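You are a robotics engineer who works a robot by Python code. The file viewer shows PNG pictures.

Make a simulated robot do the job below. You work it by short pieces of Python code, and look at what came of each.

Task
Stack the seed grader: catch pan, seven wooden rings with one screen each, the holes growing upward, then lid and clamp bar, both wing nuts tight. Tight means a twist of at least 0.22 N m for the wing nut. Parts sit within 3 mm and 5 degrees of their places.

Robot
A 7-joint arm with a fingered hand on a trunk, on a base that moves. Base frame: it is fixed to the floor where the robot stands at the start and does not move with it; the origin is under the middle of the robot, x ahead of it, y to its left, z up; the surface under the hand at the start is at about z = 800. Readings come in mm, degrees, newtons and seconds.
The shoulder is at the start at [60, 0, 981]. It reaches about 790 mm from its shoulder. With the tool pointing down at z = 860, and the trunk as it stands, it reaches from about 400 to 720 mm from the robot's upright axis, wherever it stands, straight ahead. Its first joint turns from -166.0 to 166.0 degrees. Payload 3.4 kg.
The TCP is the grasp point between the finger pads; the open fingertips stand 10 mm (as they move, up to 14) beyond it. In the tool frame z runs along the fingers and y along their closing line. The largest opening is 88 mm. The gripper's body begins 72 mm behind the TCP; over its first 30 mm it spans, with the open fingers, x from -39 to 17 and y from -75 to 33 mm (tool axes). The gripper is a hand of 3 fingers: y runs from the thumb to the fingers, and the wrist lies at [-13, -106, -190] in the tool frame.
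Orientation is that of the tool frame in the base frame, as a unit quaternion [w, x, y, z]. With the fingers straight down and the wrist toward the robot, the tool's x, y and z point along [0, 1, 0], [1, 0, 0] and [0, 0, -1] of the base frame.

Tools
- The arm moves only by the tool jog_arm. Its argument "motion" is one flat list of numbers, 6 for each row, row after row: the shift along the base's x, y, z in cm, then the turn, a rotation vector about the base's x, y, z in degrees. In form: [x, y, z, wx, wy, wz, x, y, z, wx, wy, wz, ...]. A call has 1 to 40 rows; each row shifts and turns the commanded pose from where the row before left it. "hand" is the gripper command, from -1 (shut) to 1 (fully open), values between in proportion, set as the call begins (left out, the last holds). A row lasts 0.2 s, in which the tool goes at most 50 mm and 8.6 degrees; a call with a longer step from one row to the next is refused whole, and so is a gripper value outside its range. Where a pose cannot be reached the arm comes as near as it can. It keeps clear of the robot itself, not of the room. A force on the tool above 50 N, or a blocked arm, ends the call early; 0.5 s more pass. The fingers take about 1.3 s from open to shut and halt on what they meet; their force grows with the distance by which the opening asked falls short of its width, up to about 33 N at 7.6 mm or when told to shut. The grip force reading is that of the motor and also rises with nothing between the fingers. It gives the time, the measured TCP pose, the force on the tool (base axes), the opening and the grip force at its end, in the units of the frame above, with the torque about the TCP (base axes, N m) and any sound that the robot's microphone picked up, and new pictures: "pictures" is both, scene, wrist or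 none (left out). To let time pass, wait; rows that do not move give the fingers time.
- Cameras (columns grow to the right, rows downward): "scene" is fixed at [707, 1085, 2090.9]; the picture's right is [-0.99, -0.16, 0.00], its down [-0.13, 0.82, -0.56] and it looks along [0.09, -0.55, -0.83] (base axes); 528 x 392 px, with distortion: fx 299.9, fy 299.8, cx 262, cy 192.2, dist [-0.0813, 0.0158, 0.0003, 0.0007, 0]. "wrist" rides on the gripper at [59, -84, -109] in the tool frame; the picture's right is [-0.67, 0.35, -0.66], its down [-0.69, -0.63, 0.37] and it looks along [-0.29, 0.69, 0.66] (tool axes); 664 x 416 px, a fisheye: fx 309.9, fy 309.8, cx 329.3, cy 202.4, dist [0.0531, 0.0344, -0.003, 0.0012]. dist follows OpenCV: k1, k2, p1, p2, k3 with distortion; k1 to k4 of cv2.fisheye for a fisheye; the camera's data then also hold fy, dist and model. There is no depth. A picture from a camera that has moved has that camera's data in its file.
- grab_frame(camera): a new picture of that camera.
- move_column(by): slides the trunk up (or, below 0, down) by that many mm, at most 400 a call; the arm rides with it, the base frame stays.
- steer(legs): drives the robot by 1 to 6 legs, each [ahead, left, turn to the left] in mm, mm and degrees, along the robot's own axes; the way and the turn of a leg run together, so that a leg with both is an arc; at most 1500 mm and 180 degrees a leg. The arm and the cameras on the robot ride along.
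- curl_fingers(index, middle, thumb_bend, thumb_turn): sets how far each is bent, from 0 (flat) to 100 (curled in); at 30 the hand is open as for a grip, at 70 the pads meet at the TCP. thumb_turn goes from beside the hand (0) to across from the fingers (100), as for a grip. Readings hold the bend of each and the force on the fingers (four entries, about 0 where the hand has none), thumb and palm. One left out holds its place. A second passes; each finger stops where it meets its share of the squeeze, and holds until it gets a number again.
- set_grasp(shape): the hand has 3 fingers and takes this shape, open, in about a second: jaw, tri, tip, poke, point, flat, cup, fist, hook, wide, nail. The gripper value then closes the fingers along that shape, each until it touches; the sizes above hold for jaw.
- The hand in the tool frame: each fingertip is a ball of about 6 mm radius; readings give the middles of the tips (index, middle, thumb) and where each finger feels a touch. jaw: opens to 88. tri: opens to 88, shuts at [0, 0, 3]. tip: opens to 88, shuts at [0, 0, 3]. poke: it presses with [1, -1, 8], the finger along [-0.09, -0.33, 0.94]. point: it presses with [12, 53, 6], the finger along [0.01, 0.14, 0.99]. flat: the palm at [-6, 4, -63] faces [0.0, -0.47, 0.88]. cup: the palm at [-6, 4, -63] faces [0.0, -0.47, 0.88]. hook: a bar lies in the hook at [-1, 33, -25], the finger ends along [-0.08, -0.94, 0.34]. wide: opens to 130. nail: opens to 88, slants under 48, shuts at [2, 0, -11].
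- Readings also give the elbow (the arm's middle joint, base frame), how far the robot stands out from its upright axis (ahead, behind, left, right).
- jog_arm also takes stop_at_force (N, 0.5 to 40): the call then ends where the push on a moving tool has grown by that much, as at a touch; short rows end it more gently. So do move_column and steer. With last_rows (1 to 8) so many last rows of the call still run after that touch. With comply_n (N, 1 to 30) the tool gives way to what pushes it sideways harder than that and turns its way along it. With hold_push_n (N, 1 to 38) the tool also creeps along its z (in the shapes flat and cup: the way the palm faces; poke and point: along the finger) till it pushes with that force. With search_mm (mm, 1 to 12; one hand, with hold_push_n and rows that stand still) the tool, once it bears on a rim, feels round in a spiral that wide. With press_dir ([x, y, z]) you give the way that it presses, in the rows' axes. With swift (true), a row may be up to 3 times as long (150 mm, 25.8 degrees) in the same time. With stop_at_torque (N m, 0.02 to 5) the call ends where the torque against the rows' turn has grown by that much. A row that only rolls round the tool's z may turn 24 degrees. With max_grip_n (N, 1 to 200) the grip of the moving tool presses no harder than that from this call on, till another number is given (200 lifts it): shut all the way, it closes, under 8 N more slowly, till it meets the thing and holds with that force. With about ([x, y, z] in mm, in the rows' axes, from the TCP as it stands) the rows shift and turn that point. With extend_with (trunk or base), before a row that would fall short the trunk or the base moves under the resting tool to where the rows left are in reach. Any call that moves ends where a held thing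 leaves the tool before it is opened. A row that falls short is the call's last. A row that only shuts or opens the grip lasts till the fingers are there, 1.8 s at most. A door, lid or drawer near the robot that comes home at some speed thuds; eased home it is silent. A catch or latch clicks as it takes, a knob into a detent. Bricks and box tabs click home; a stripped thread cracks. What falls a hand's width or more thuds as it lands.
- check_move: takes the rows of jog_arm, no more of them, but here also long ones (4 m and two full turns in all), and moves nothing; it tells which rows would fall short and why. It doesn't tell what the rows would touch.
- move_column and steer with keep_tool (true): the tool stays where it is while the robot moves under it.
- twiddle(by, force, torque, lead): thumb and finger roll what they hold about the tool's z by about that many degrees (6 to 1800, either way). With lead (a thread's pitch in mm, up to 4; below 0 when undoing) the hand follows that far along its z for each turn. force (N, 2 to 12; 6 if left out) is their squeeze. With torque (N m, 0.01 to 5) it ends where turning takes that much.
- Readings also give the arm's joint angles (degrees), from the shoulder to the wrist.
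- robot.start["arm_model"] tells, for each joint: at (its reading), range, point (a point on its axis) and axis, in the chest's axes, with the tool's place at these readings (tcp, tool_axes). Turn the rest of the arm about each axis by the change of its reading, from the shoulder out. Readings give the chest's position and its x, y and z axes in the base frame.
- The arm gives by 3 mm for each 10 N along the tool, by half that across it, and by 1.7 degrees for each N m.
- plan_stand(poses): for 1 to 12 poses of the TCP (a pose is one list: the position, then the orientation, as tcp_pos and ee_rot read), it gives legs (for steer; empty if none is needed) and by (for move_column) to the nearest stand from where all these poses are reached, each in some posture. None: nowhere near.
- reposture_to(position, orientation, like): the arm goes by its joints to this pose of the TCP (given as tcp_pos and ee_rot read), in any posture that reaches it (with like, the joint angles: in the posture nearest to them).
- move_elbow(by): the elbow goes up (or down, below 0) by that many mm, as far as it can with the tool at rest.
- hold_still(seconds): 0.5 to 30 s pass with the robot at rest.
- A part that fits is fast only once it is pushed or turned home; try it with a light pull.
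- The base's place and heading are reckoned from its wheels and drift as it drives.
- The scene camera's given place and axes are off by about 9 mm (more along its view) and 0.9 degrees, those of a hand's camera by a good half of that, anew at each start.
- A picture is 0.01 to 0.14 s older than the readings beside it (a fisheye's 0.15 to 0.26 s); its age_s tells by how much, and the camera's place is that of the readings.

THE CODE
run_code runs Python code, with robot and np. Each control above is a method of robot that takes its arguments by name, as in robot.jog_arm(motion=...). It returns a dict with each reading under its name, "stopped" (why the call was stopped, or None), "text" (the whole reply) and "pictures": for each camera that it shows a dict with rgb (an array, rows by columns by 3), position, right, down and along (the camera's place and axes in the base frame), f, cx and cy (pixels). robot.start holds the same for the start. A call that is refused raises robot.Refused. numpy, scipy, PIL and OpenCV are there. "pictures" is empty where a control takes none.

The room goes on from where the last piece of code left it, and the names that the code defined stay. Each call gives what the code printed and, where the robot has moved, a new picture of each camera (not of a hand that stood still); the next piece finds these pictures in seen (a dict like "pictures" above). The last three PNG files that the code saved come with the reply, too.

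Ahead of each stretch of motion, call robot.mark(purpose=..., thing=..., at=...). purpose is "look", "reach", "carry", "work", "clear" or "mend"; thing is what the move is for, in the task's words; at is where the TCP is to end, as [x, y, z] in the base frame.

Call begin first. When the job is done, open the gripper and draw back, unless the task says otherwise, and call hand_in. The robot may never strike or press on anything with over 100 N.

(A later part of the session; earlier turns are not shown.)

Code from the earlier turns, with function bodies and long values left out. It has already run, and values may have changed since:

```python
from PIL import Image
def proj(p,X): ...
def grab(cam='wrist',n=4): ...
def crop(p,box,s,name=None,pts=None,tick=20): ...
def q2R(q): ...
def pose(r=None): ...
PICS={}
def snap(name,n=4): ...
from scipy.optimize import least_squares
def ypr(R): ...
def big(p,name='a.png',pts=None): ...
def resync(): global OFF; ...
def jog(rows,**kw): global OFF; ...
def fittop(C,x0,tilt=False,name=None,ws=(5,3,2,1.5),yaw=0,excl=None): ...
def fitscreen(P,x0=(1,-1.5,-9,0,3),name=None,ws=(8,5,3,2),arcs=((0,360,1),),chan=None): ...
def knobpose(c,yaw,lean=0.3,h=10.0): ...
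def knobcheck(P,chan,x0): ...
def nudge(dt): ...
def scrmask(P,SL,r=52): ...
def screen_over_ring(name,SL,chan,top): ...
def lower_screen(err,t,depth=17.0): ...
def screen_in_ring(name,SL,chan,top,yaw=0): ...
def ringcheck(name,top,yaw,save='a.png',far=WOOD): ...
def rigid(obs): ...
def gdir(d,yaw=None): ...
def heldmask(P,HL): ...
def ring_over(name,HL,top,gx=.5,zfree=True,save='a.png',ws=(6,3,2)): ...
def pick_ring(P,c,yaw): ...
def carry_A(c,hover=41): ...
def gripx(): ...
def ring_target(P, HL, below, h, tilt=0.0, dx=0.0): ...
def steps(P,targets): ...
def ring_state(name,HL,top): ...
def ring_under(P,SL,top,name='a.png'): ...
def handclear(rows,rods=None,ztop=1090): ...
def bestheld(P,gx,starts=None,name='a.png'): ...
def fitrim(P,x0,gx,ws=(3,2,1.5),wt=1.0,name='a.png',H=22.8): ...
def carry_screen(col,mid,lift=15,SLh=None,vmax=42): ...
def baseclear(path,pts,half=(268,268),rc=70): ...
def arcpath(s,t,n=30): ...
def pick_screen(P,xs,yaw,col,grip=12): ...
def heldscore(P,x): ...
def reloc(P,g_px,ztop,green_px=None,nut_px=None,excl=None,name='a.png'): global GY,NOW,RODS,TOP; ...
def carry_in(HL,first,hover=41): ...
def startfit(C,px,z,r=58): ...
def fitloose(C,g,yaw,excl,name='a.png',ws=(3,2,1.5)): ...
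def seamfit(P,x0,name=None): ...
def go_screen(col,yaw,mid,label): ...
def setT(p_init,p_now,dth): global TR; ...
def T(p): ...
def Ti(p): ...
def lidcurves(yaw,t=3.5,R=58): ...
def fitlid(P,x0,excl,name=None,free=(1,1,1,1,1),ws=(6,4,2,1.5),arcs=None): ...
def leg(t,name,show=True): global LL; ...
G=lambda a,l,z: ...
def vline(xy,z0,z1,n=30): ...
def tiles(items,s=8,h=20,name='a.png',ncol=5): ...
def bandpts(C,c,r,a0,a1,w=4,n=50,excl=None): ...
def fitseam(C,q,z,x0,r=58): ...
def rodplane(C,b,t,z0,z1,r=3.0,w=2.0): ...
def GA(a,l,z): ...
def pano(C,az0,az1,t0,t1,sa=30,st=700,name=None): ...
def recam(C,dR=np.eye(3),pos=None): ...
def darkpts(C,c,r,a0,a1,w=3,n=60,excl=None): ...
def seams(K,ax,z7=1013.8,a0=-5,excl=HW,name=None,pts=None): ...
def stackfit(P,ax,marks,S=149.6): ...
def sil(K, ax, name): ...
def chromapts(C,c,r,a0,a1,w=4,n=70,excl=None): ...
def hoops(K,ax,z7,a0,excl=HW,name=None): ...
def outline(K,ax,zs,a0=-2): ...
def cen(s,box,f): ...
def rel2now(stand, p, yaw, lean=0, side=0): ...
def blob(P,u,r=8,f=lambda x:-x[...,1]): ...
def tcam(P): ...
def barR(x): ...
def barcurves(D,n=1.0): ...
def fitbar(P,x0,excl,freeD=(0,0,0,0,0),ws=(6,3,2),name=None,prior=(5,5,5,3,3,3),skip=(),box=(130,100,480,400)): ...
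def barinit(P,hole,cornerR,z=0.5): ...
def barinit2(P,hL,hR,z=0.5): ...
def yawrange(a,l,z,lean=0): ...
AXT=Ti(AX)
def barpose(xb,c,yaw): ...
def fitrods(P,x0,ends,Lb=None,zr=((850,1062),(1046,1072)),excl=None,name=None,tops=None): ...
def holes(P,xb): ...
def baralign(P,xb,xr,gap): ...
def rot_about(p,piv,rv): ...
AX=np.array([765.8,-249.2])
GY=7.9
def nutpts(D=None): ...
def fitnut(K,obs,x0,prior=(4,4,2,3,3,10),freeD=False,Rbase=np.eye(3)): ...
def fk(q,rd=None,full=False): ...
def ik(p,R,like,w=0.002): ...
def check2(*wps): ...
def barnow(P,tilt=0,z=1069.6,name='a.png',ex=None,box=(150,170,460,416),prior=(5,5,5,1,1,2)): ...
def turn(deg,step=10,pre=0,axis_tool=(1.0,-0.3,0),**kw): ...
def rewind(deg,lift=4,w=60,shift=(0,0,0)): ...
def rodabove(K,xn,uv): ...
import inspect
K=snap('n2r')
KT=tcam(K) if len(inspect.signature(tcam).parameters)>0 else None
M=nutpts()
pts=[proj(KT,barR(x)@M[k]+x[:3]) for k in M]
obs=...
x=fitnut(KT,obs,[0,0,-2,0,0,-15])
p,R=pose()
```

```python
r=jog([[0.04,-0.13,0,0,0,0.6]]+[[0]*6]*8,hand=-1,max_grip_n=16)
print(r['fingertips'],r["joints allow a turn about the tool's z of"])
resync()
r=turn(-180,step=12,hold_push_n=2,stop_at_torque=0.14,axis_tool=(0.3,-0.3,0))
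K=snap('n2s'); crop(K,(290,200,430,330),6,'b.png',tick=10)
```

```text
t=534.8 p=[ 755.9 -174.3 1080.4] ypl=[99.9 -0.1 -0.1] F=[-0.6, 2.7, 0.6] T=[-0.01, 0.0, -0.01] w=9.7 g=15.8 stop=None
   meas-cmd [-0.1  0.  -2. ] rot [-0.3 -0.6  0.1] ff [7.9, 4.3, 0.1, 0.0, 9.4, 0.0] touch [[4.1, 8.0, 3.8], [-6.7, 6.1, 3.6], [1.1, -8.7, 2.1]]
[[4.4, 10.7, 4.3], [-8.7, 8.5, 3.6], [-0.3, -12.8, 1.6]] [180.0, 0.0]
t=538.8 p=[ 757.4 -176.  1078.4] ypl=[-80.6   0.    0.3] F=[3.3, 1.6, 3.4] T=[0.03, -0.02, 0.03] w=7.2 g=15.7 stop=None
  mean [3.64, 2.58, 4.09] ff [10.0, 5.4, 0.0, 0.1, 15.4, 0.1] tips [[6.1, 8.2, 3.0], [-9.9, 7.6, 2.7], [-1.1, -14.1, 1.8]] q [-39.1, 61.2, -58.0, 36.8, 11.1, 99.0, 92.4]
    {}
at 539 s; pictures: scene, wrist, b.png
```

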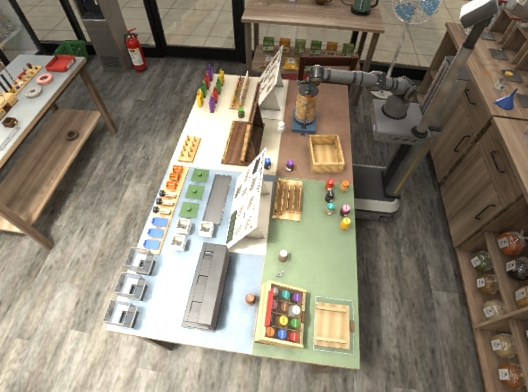

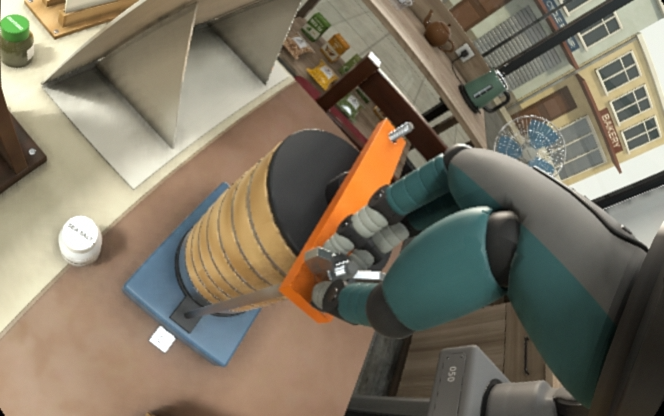

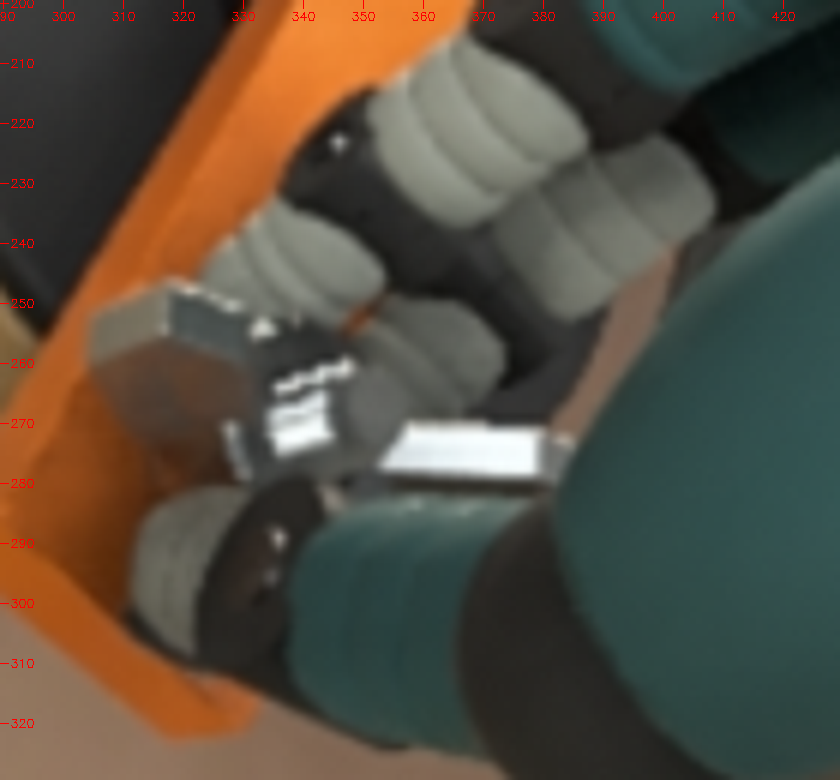

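```python
r=rewind(166,shift=(-4.3,1.9,3.4))
K=snap('n2t'); crop(K,(290,220,400,300),10,'b.png',tick=10); print(r['joint angles'],r["joints allow a turn about the tool's z of"])
```

```text
t=543.1 p=[ 753.  -174.8 1081.1] ypl=[85.4 -0.1 -0.3] F=[-0.2, 0.2, -0.2] T=[-0.03, -0.01, 0.01] w=61.6 g=0.1 stop=None
   meas-cmd [-0.1 -0.7 -0.7] rot [-0.2 -0.7  0. ] ff [0.0, 0.1, 0.1, 0.0, 0.1, 0.0] touch None
[-1.7, 38.6, -5.4, 60.5, 40.8, 76.7, -87.8] [170.0, -20.0]
at 543 s; pictures: scene, wrist, b.png
```

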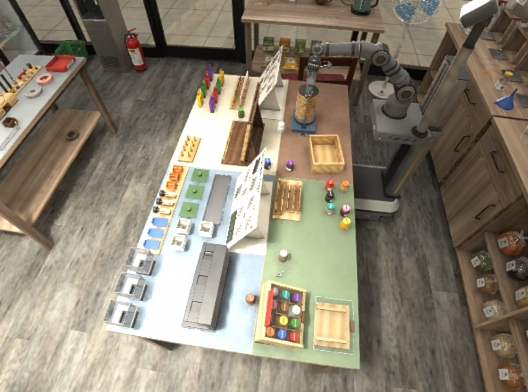

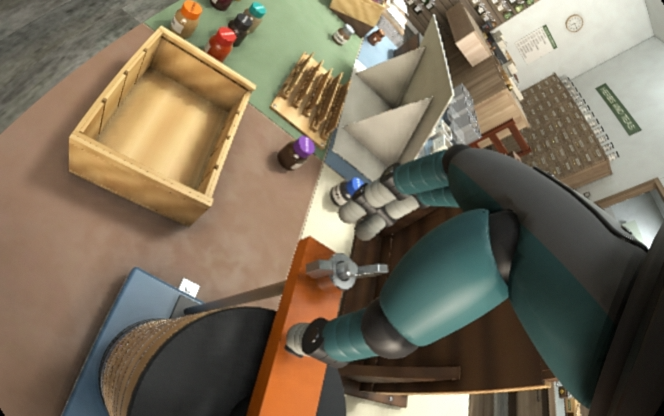

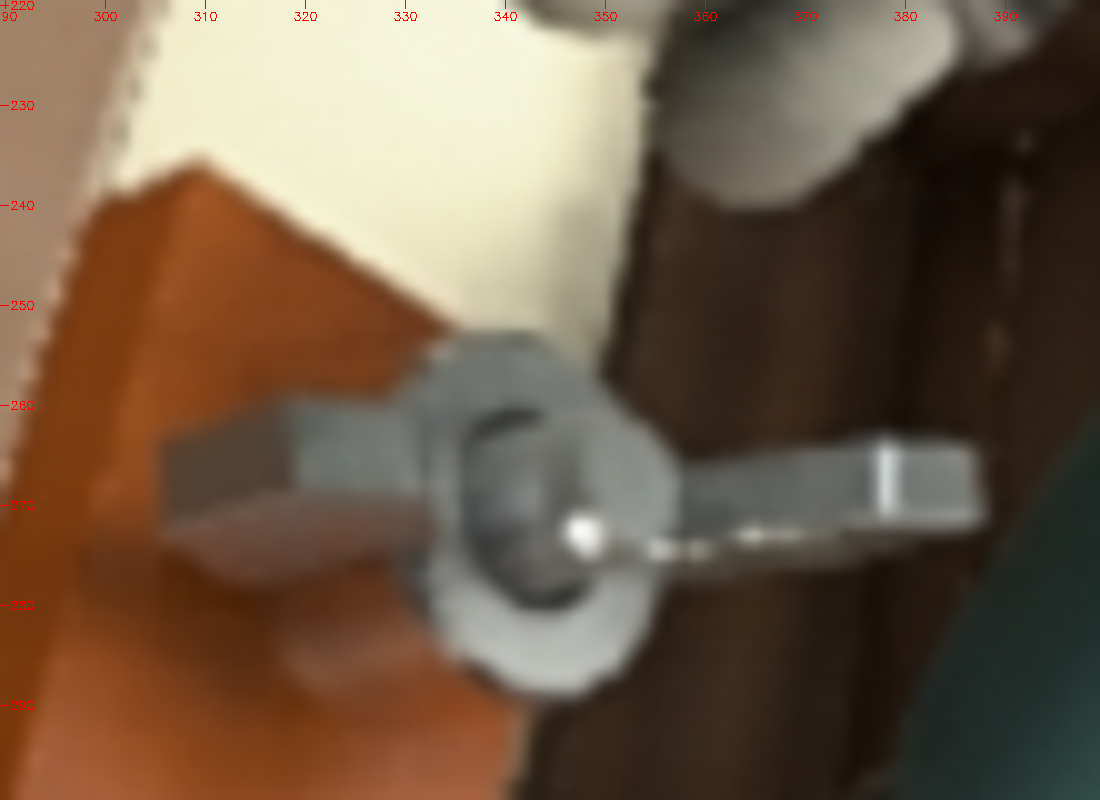

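```python
r=jog([[0.0,-0.03,-0.05,0,0,0]]+[[0]*6]*8,hand=-1,max_grip_n=16)
print(r['fingertips'],r["joints allow a turn about the tool's z of"])
resync()
r=turn(-166,step=12,hold_push_n=2,stop_at_torque=0.14,axis_tool=(-3.3,-0.3,0))
K=snap('n2u'); crop(K,(290,200,430,330),6,'b.png',tick=10)
```

```text
t=547.3 p=[ 749.8 -174.4 1078.9] ypl=[85.5  0.  -0.2] F=[-4.1, -1.1, 0.1] T=[0.03, 0.02, 0.04] w=8.4 g=16.2 stop=None
   meas-cmd [-3.3  0.  -2.4] rot [-0.1 -0.6  0.1] ff [8.5, 7.2, 0.1, 0.2, 15.2, 0.0] touch [[2.6, 2.6, 3.4], [-8.7, 9.4, 2.5], [0.7, -8.4, 1.4]]
[[6.9, 3.7, 2.8], [-9.5, 12.0, 3.0], [0.6, -11.1, 1.5]] [170.0, -20.0]
t=550.9 p=[ 761.5 -174.6 1077.5] ypl=[-80.4   0.3   0.7] F=[9.5, 1.4, 4.9] T=[-0.02, -0.05, 0.05] w=8.5 g=15.7 stop=None
  mean [6.85, 2.73, 3.03] ff [15.5, 7.9, 0.0, 0.1, 16.8, 0.1] tips [[5.3, 2.8, 3.8], [-7.3, 10.5, 3.5], [0.6, -9.3, 0.3]] q [-36.7, 61.1, -53.0, 33.9, 7.3, 99.7, 93.8]
    {}
at 551 s; pictures: scene, wrist, b.png
```

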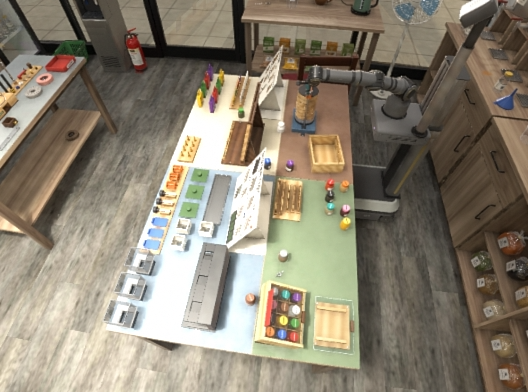

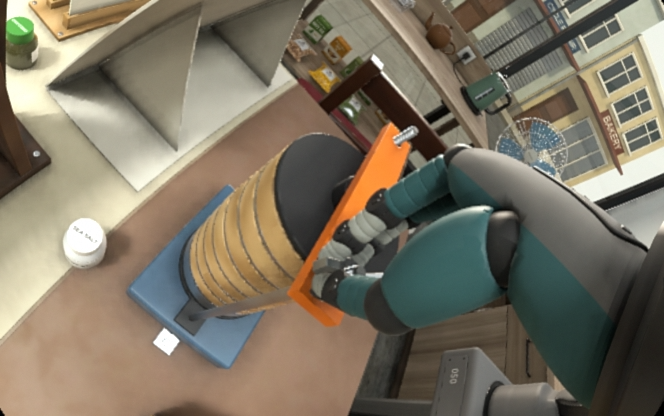

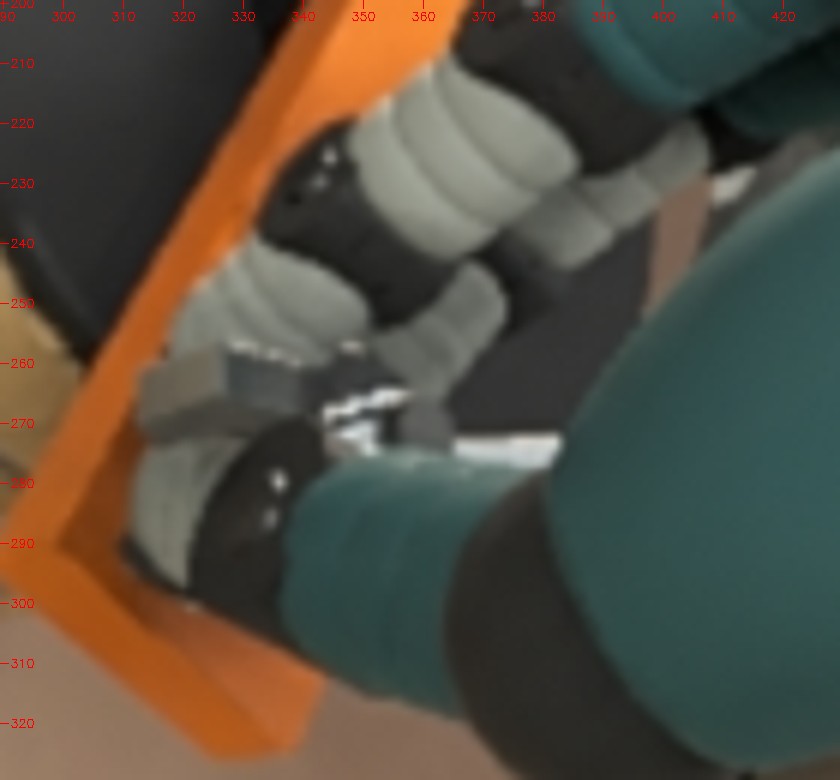

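```python
r=rewind(183,shift=(-4.4,0.3,4.4))
K=snap('n2v'); crop(K,(290,220,400,300),10,'b.png',tick=10); big(K,'a.png'); print(r['joint angles'],r["joints allow a turn about the tool's z of"])
```

```text
t=555.5 p=[ 754.6 -174.2 1079.4] ypl=[102.5  -0.2  -0.4] F=[-0.4, 0.9, 0.0] T=[-0.01, 0.02, -0.04] w=57.3 g=0.0 stop=None
   meas-cmd [-2.5  0.1 -2.5] rot [-0.2 -1.2 -0.1] ff [0.0, 0.1, 0.1, 0.0, 0.0, 0.1] touch None
[3.1, 50.6, 4.9, 40.8, 33.0, 91.1, -94.3] [180.0, 0.0]
at 556 s; pictures: scene, wrist, b.png, a.png
```

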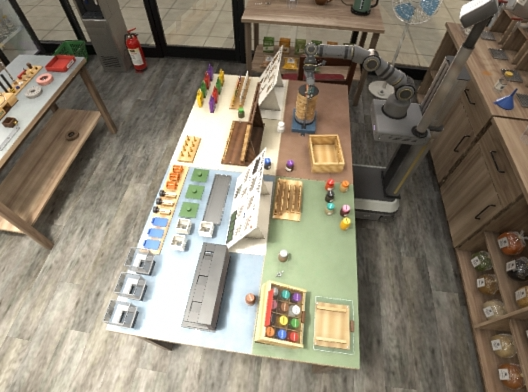

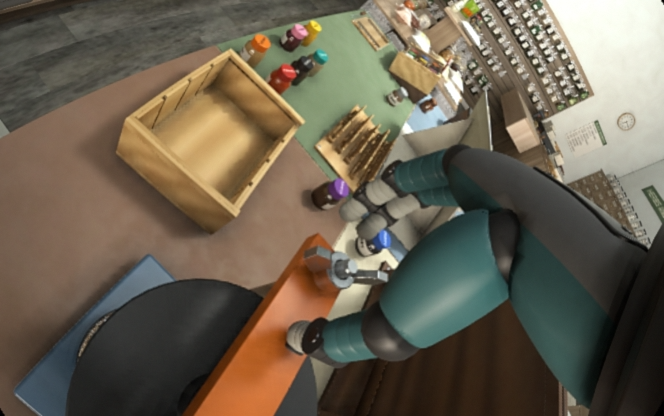

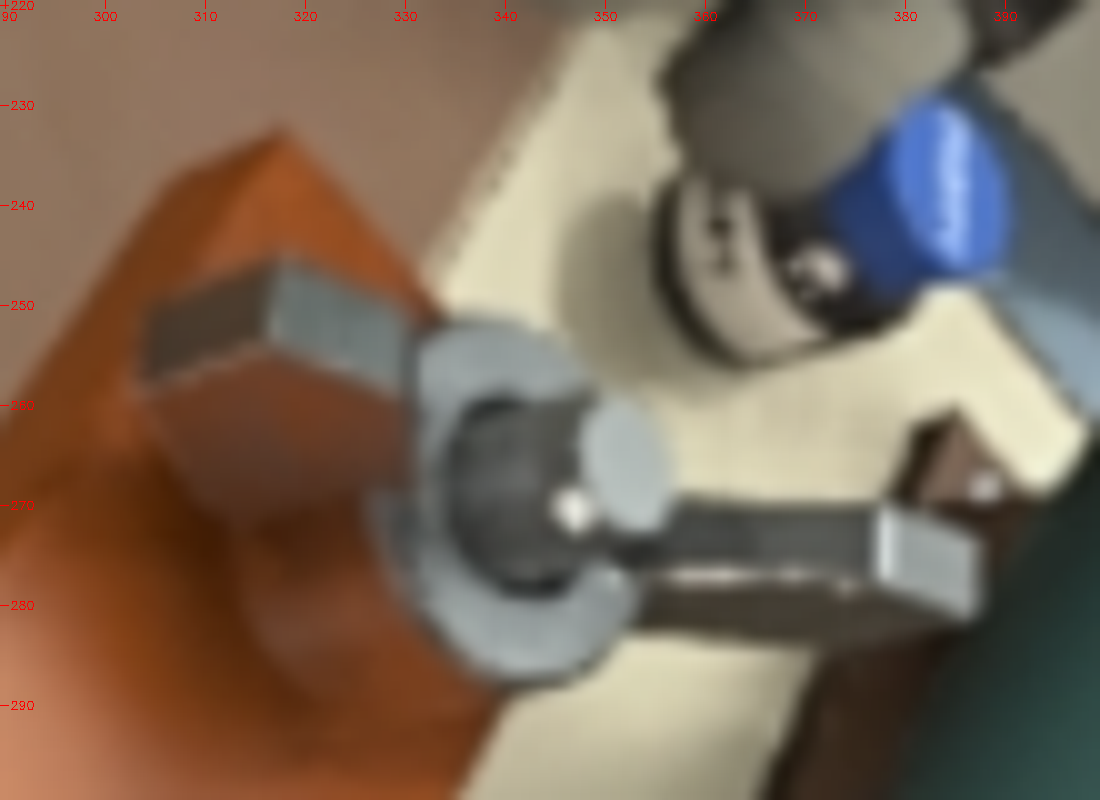

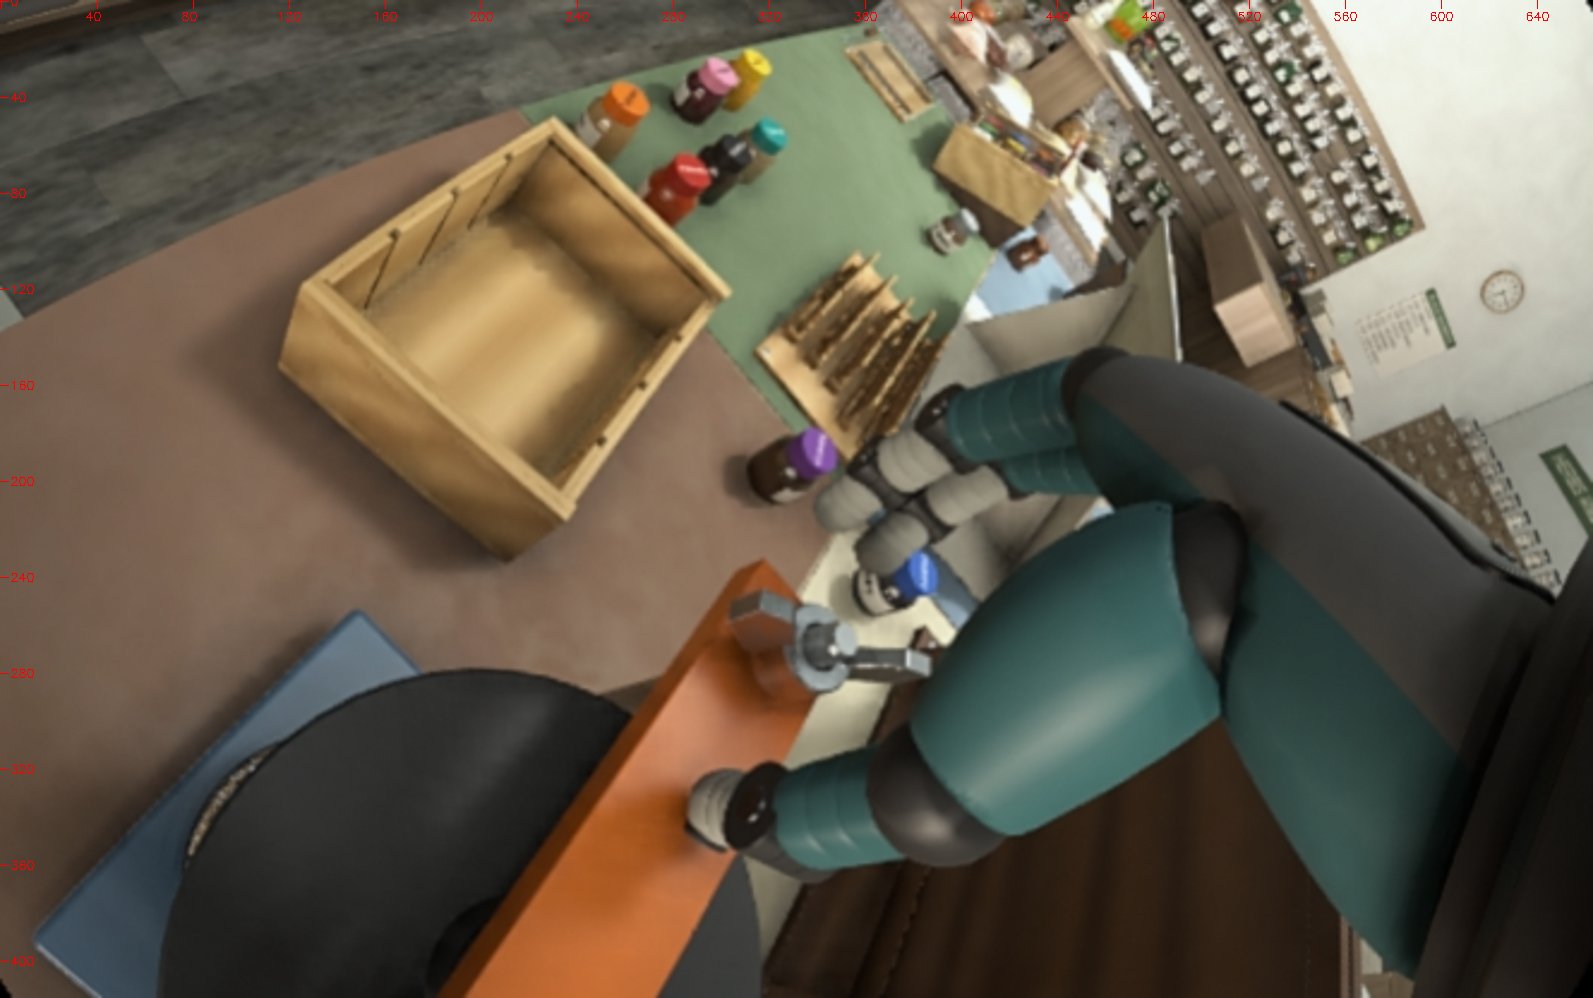

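```python
def ellfit(K,KT,c0,rad,angs,z0,sign,n=(0,0,1),rng=1.5):
    # edge fit of a horizontal circle in tool frame with fixed z; returns xy
    from scipy.ndimage import map_coordinates
    g=K['rgb'].astype(float).mean(2)
    c=np.array([c0[0],c0[1],z0],float)
    for it in range(4):
        obs=[]
        for a in np.radians(angs):
            e=np.array([np.cos(a),np.sin(a),0]); rr=np.linspace(rad-rng,rad+rng,41)
            uv=proj(KT,c+rr[:,None]*e); v=map_coordinates(g,[uv[:,1],uv[:,0]],order=3); d=np.gradient(v)*sign
            i=np.argmax(d); obs.append((a,rr[i],d[i]))
        o=np.array(obs); A=np.c_[np.cos(o[:,0]),np.sin(o[:,0])]; w=np.sqrt(np.clip(o[:,2],0.01,None))
        dxy=np.linalg.lstsq(A*w[:,None],(o[:,1]-rad)*w,rcond=None)[0]; c[:2]+=dxy; rng=max(rng*.7,.7)
    return c,o
def bpz(KT,uv,z):
    so=least_squares(lambda y:proj(KT,[y[0],y[1],z])-uv,[0,0]); return np.r_[so.x,z]
ims=[]
for k,c,t in [('n2n',(342.2,260.0),(351.0,256.6)),('n2r',(338.0,268.0),(348.2,264.8)),('n2t',(342.3,270.5),(352.3,267.3)),('n2v',(340.7,269.6),(352.0,266.0))]:
    Q=PICS[k]; QT=tcam(Q); zt=Q['rd']['tcp_pos'][2]-1088.9
    T_=bpz(QT,t,zt)
    hs=np.arange(3,10,.05); 
    e=[np.linalg.norm(proj(QT,T_+[0,0,h])-c) for h in hs]; h=hs[np.argmin(e)]
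    th=np.radians(np.arange(0,360,15)); cir=np.c_[np.cos(th),np.sin(th),0*th]
    pts=np.vstack([proj(QT,T_+cir*3.1),proj(QT,T_+[0,0,h]+cir*9.0),proj(QT,T_+[0,0,h]+cir*5.1)])
    print(k,T_.round(1),h.round(2),min(e).round(2))
    u0,v0=int(c[0])-22,int(c[1])-24
    ims.append(crop(Q,(u0,v0,u0+46,v0+46),14,pts=pts,tick=10))
Image.fromarray(np.vstack([np.hstack(ims[:2]),np.hstack(ims[2:])])).save('a.png')
```

```text
n2n [  1.6   1.7 -10.6] 5.75 0.42
n2r [-0.4 -0.6 -8. ] 6.7 0.03
n2t [-3.2  0.2 -7.8] 6.6 0.19
n2v [-1.5 -0.8 -9.5] 7.35 0.15
at 556 s; pictures: a.png
```

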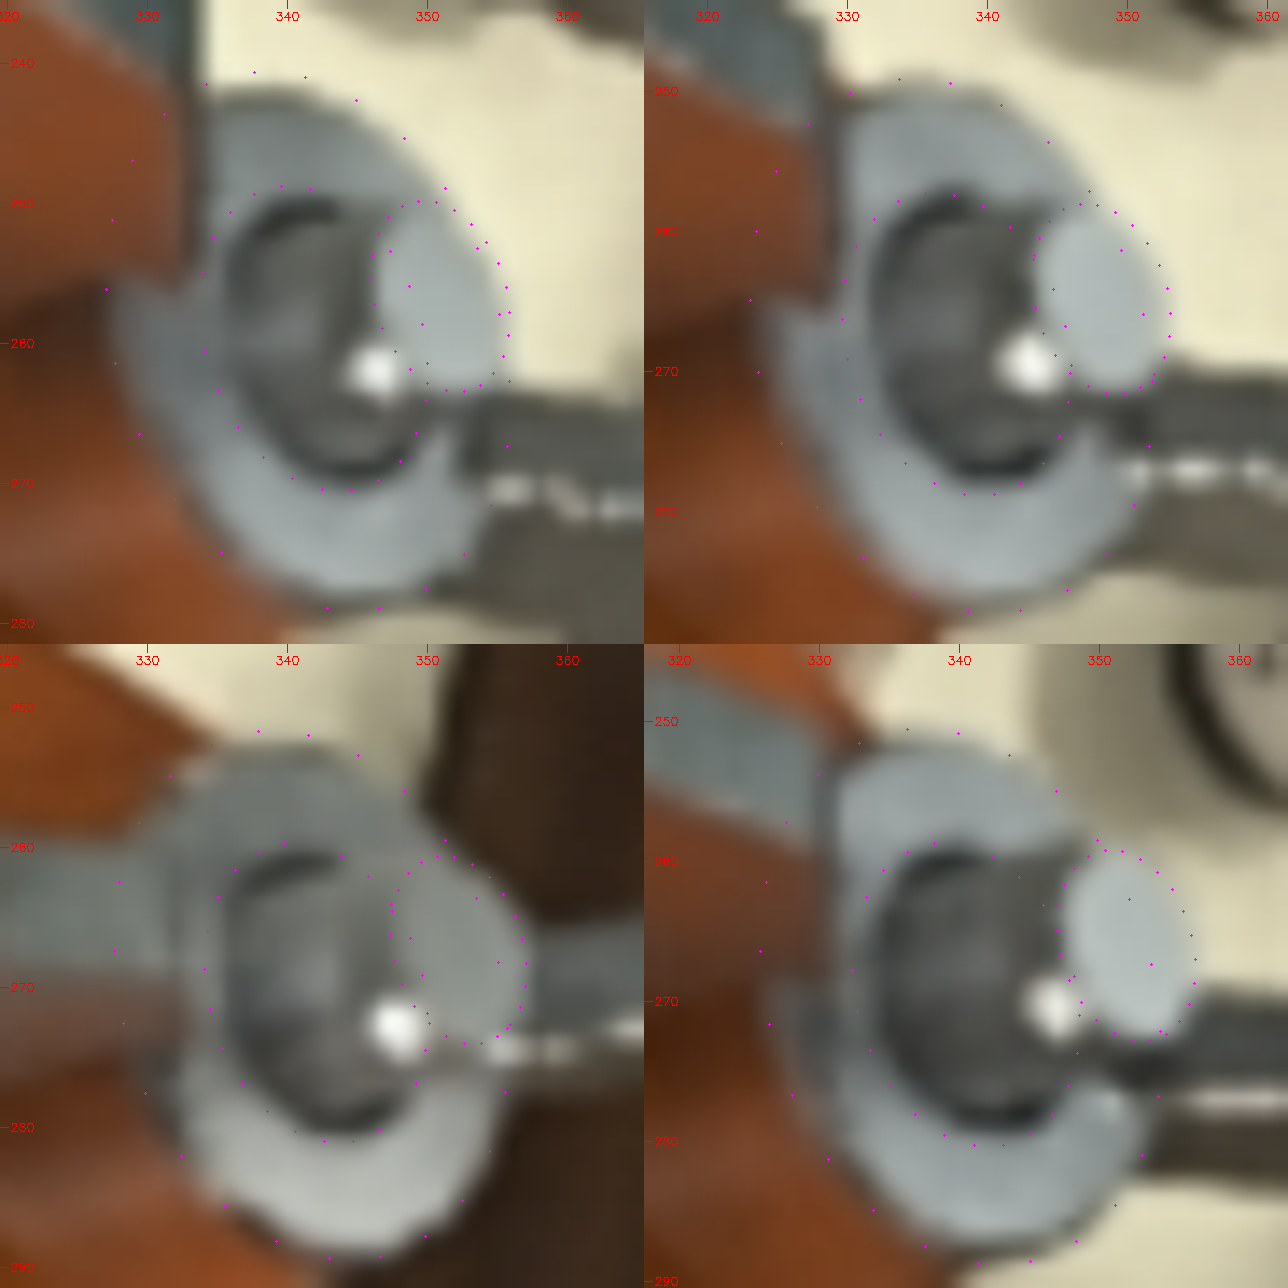

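```python
r=jog([[0.14,-0.04,0.06,0,0,0]]+[[0]*6]*8,hand=-1,max_grip_n=16)
print(r['fingertips'],r["joints allow a turn about the tool's z of"])
resync()
r=turn(-183,step=12,hold_push_n=2,stop_at_torque=0.14,axis_tool=(-0.3,-0.3,0))
K=snap('n2w'); crop(K,(290,200,430,330),6,'b.png',tick=10)
```

```text
t=558.0 p=[ 754.3 -174.9 1080.2] ypl=[102.4  -0.3  -0.3] F=[-1.1, 0.2, 0.3] T=[0.03, 0.0, -0.01] w=12.9 g=11.1 stop=None
   meas-cmd [-4.2 -0.2 -2.3] rot [-0.3 -1.1 -0.2] ff [7.6, 5.1, 0.1, 0.1, 11.5, 0.0] touch [[3.4, 8.3, 3.1], [-8.3, 6.8, 2.9], [0.0, -8.5, 2.0]]
[[5.2, 11.1, 2.8], [-8.6, 9.4, 2.0], [0.4, -13.0, 2.1]] [180.0, 0.0]
t=561.8 p=[ 758.  -175.1 1077.9] ypl=[-80.2   0.1   0.3] F=[3.9, 2.0, 2.8] T=[0.0, -0.01, 0.02] w=10.0 g=15.9 stop=None
  mean [1.72, 3.4, 2.47] ff [9.1, 6.4, 0.0, 0.0, 15.3, 0.1] tips [[6.0, 8.4, 2.7], [-8.8, 9.2, 2.8], [1.2, -12.9, 2.5]] q [-36.0, 58.2, -45.1, 36.4, 0.1, 98.7, 95.7]
    {}
at 562 s; pictures: scene, wrist, b.png
```

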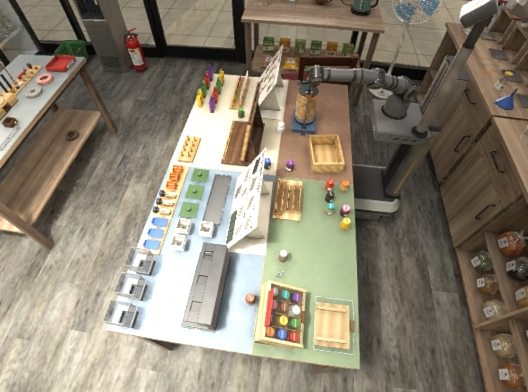

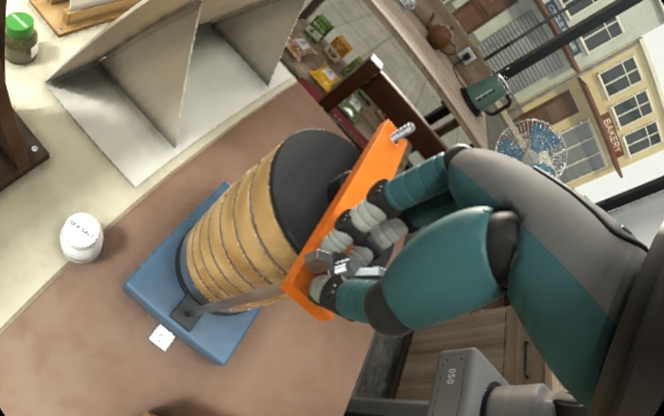

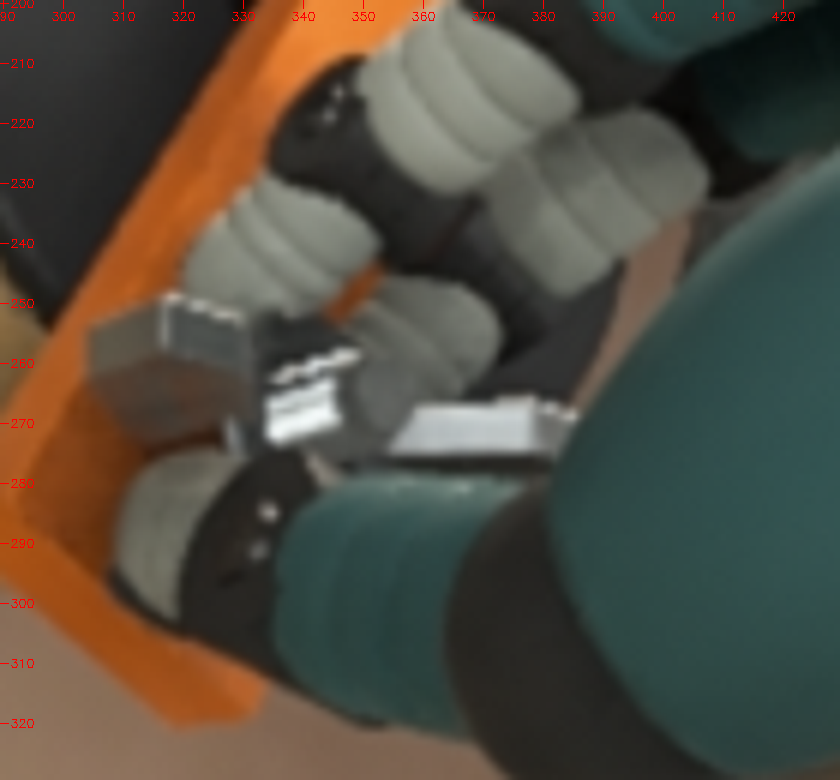

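```python
tiles([('n2m',(398,135)),('n2q',(398,135)),('n2s',(398,135)),('n2w',(398,135))],s=12,h=22,ncol=4,name='a.png')
```

```text
at 562 s; pictures: none, as the robot has not moved
```

View a.png

```text
The path a.png is not an absolute path, it should start with `/`. Maybe you meant /a.png?
```

```python
import os; print(os.getcwd())
tiles([('n2m',(398,135)),('n2q',(398,135)),('n2s',(398,135)),('n2w',(398,135))],s=11,h=22,ncol=4,name='c.png')
```

```text
/workdir/runs/start0
at 562 s; pictures: c.png
```

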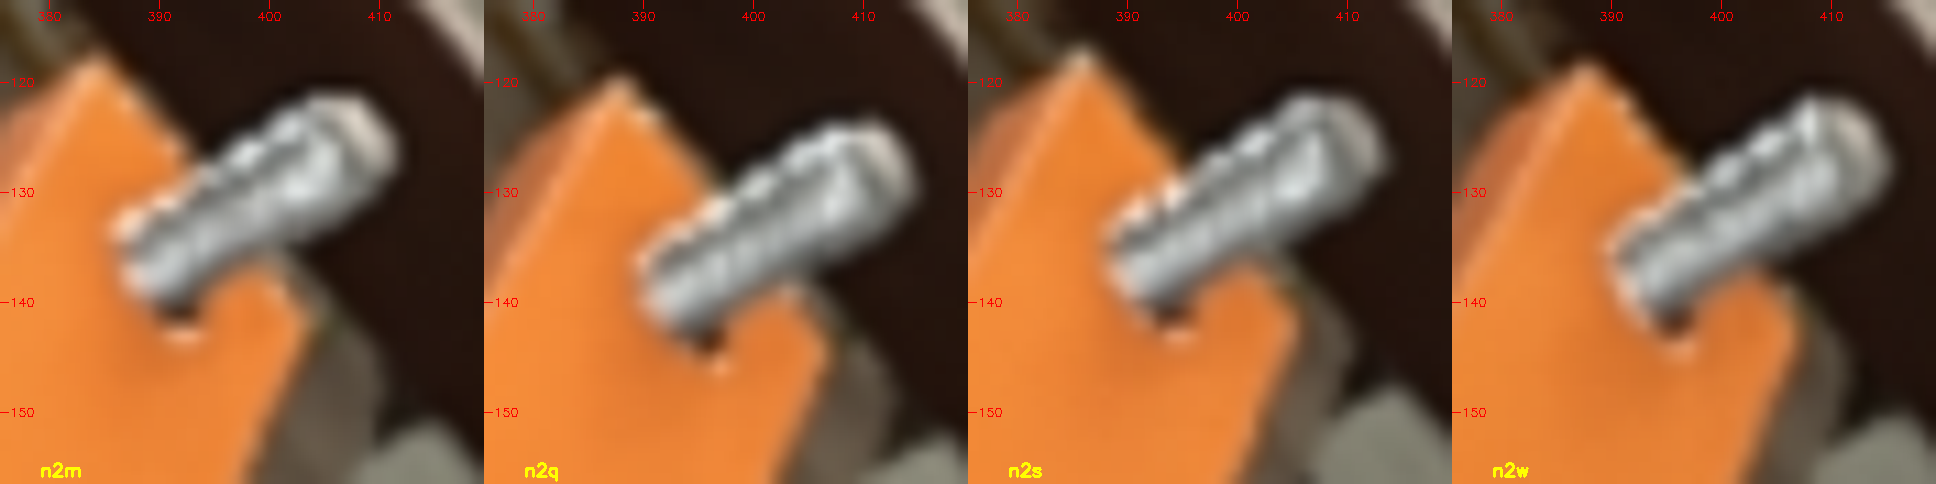

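```python
r=rewind(183,shift=(-0.2,0.3,3.4))
K=snap('n2x'); crop(K,(290,220,400,300),10,'b.png',tick=10); print(r['joint angles'],r["joints allow a turn about the tool's z of"])
```

```text
t=566.4 p=[ 757.5 -174.2 1078.5] ypl=[102.9  -0.2  -0.1] F=[-0.3, -0.5, -0.1] T=[0.02, -0.01, 0.02] w=58.1 g=0.1 stop=None
   meas-cmd [-0.3  0.6 -2.8] rot [-0.3 -0.5  0.1] ff [0.0, 0.1, 0.0, 0.0, 0.0, 0.1] touch None
[4.7, 52.9, 10.0, 37.2, 28.8, 92.1, -92.3] [180.0, 0.0]
at 566 s; pictures: scene, wrist, b.png
```

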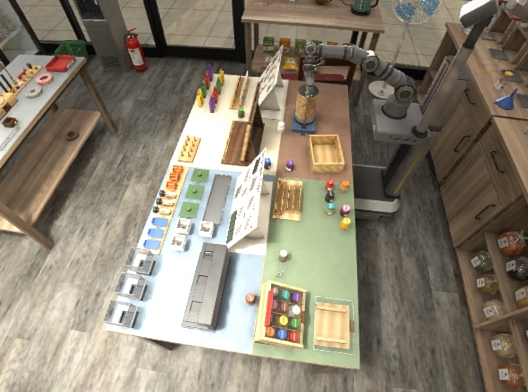

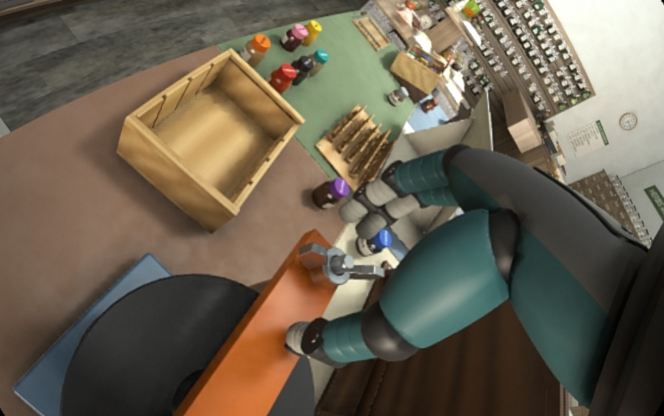

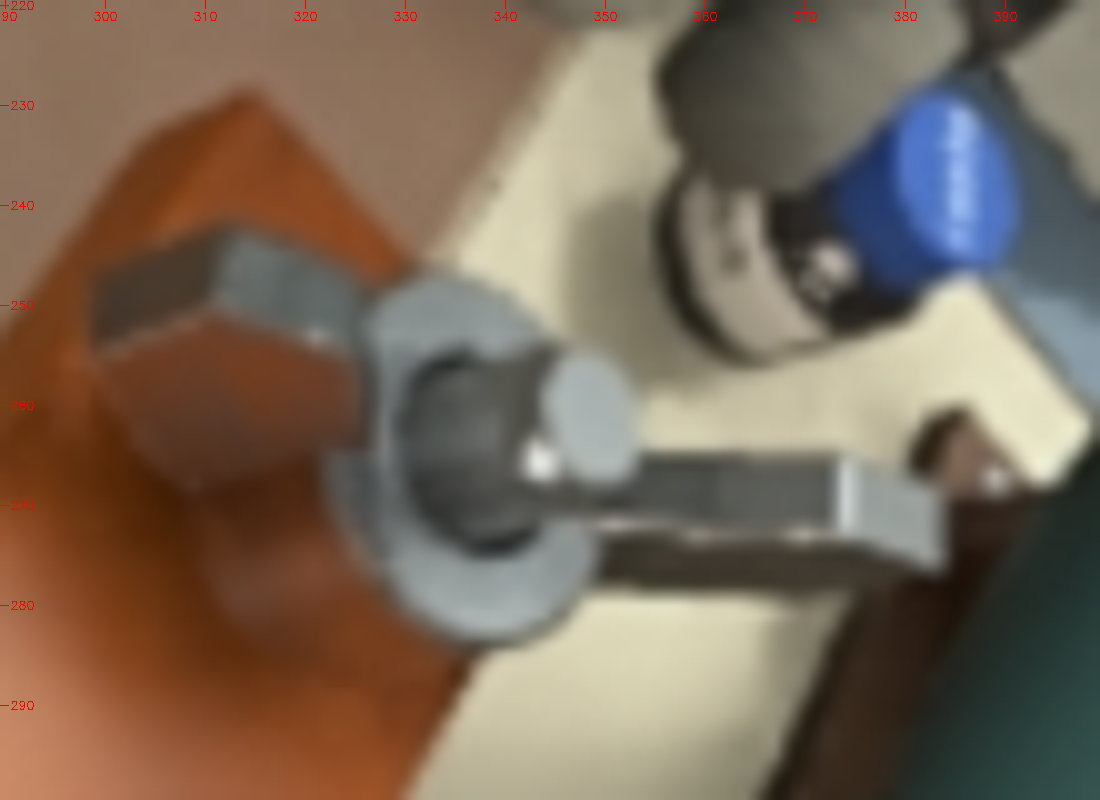

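```python
def rodtool(K,uv,ZR_=1088.9):
    T_=bpz(tcam(K),uv,K['rd']['tcp_pos'][2]-ZR_); p,R=pose(); print('rod top tool',T_.round(2),'base',(p+R@T_).round(1)); return T_
T_=rodtool(K,(348.6,261.2)); p,R=pose()
d=R@np.array([T_[0]+0.3,T_[1]+0.3,0]); d[2]=1079.9-p[2]; print(d)
r=jog([[*(d/10),0,0,0]]+[[0]*6]*8,hand=-1,max_grip_n=20)
print(r['fingertips'],r["joints allow a turn about the tool's z of"])
resync()
r=turn(-183,step=10,hold_push_n=2,stop_at_torque=0.14,axis_tool=(-0.3,-0.3,0))
K=snap('n2y'); crop(K,(290,200,430,330),6,'b.png',tick=10)
```

```text
rod top tool [  1.7  -1.  -10.4] base [ 756.  -175.5 1088.9]
[-1.8 -1.1  1.4]
t=568.9 p=[ 754.1 -175.  1080.1] ypl=[102.7  -0.2   0. ] F=[-2.3, -0.7, 0.0] T=[0.0, 0.01, 0.03] w=13.0 g=20.2 stop=None
   meas-cmd [-1.9  0.9 -2.6] rot [-0.3 -0.4 -0. ] ff [9.8, 6.0, 0.1, 0.0, 14.6, 0.0] touch [[3.0, 8.1, 3.2], [-8.5, 6.2, 2.7], [-0.3, -7.8, 2.0]]
[[4.7, 9.5, 3.2], [-9.5, 10.9, 2.5], [0.1, -11.8, 1.6]] [180.0, 0.0]
t=573.4 p=[ 759.3 -174.2 1079.1] ypl=[-80.1   0.    0.3] F=[6.5, 4.0, 2.8] T=[-0.03, -0.02, 0.03] w=10.8 g=20.3 stop=None
  mean [5.33, 4.4, 2.74] ff [13.5, 7.2, 0.1, 0.0, 19.1, 0.1] tips [[4.8, 7.5, 3.3], [-8.9, 9.8, 3.2], [-1.1, -12.5, 2.3]] q [-34.5, 57.0, -39.8, 36.3, -4.2, 98.8, 96.8]
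    {}
at 573 s; pictures: scene, wrist, b.png
```

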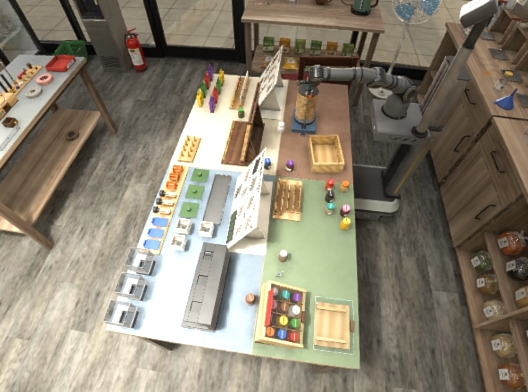

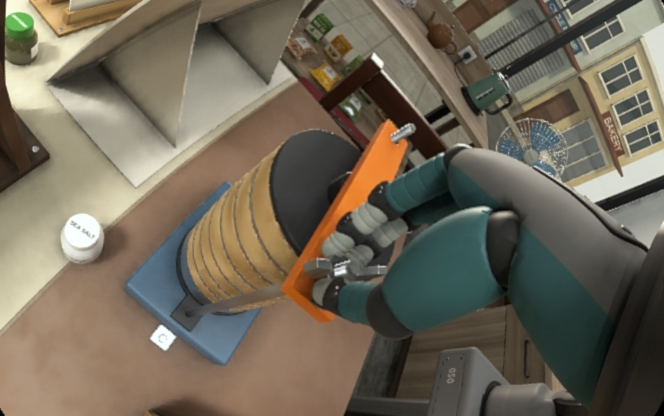

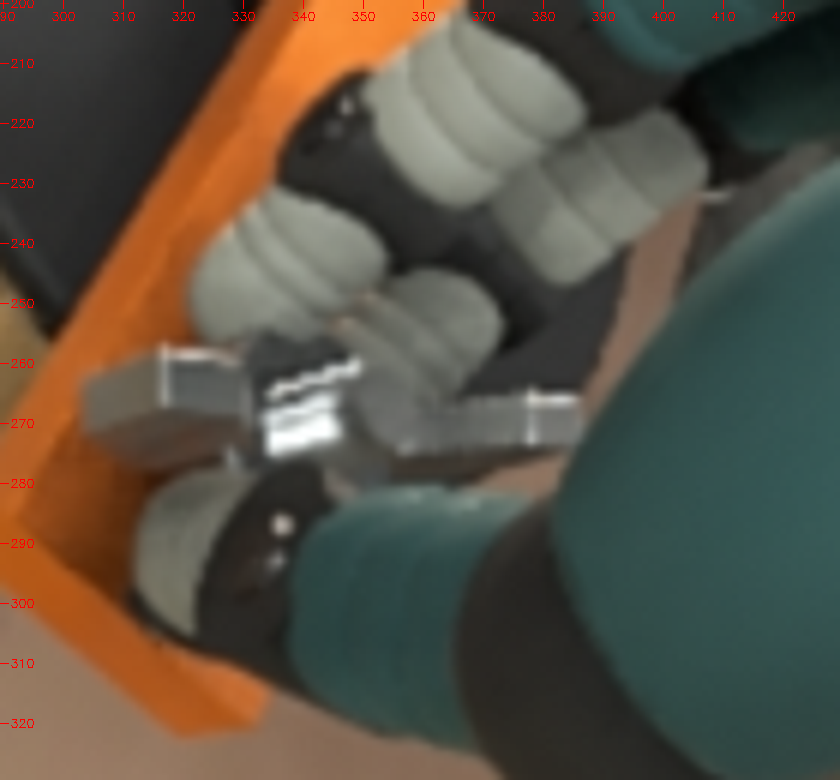

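```python
print(AXT,AX,GY)
for k in ['pB_over','B6','B7','bar0','bar1','bar6','bar7','t5','n2a','n2b','n2c','n2d','n2e','n2f','n2g','n2h']:
    if k in PICS:
        rd=PICS[k]['rd']; print(k,rd['time_s'],rd['tcp_pos'],ypr(q2R(rd['ee_rot'])).round(0),rd['robot x, y, heading'],rd['chest position'][2],rd['joint angles'])
```

```text
[ 675.  -371.9] [ 765.8 -249.2] 7.9
pB_over 289.2 [500.7, 586.0, 875.8] [-22.   2.  -0.] [-38.6, 880.1, 6.1] 882.0 [-91.8, -59.1, -91.8, 76.4, -72.4, 58.1, 20.1]
B6 295.7 [444.9, 619.1, 861.7] [-22.  12.   0.] [-38.6, 880.1, 6.1] 882.0 [-67.2, -52.0, -84.9, 108.3, -79.7, 39.4, 37.3]
B7 324.9 [420.8, 592.6, 843.8] [10. 12.  0.] [18.6, 469.5, 5.2] 883.0 [-55.5, -27.1, -34.8, 142.5, -70.4, 25.3, 69.3]
bar0 452.4 [541.3, 326.3, 1011.9] [50. -0.  0.] [118.2, 194.0, 8.5] 972.8 [-92.7, -43.2, -65.6, 110.8, -32.8, 53.6, -9.2]
bar1 455.7 [614.7, 523.1, 834.1] [98. -0. -0.] [119.7, 193.1, 8.1] 972.8 [-161.2, -74.0, -102.6, 66.5, -41.1, 60.5, -53.9]
bar6 466.6 [534.9, 292.4, 1113.3] [8. 0. 0.] [119.7, 193.1, 8.1] 972.0 [-70.0, -27.6, -43.2, 100.1, -35.7, 67.1, 28.7]
bar7 470.5 [615.5, -249.2, 1112.5] [9. 0. 0.] [198.3, -350.6, 8.3] 973.2 [-70.1, -27.5, -43.2, 100.1, -35.7, 67.0, 28.7]
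t5 323.2 [434.8, 556.5, 1033.9] [ 8.  8. -0.] [15.9, 470.7, 5.1] 883.3 [-70.7, -34.9, -38.3, 106.1, -44.7, 62.9, 33.5]
n2a 488.4 [586.3, -171.8, 844.4] [36. -0.  0.] [198.3, -350.6, 8.3] 973.5 [-100.1, -15.1, -83.9, 137.2, -33.5, 9.8, 15.5]
n2b 489.7 [584.1, -174.1, 809.7] [36. -0.  0.] [198.3, -350.6, 8.3] 973.5 [-127.2, -11.9, -113.0, 138.8, -34.8, 1.0, 17.4]
n2c 491.6 [588.8, -169.9, 809.9] [36.  0.  0.] [198.3, -350.6, 8.3] 973.5 [-131.2, -11.9, -116.7, 138.2, -34.7, 0.7, 17.8]
n2d 493.2 [586.6, -169.5, 827.3] [36. -0.  0.] [198.3, -350.6, 8.3] 973.5 [-113.3, -12.8, -97.7, 137.9, -33.1, 5.3, 15.9]
n2e 498.6 [635.3, -185.7, 1128.4] [65.  0.  0.] [198.3, -350.6, 8.3] 1101.7 [-32.4, 1.0, -31.9, 103.7, 36.7, 58.3, -70.8]
n2f 500.8 [756.9, -173.8, 1112.6] [98.  0. -0.] [198.3, -350.6, 8.3] 1101.7 [-6.2, 53.0, -24.1, 32.7, 56.5, 99.1, -91.2]
n2g 501.9 [757.2, -174.0, 1101.3] [98.  0. -0.] [198.3, -350.6, 8.3] 1102.3 [-7.3, 51.5, -24.2, 37.5, 55.8, 96.8, -93.5]
n2h 504.2 [755.9, -173.8, 1095.4] [98.  0. -0.] [198.3, -350.6, 8.3] 1102.3 [-7.8, 50.8, -24.2, 39.6, 55.5, 95.9, -94.4]
at 573 s; pictures: none, as the robot has not moved
```

```python
setT(AXT,AX,GY-1.4); print(T((697,639)),T((95,-390,1.4)), Ti((198.3,-350.6)))
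ims=[]
for k in ['pB_over','B6','bar0','bar6']:
    ims.append(crop(PICS[k],(0,0,664,416),1.4,tick=40))
Image.fromarray(np.vstack([np.hstack(ims[:2]),np.hstack(ims[2:])])).save('a.png')
S=grab('scene',8); crop(S,(240,220,370,350),8,'b.png',tick=10)
```

```text
[673.2 757.7] (np.float64(191.6), np.float64(-332.9), 7.9) [  99.7 -408.4]
at 573 s; pictures: a.png, b.png
```

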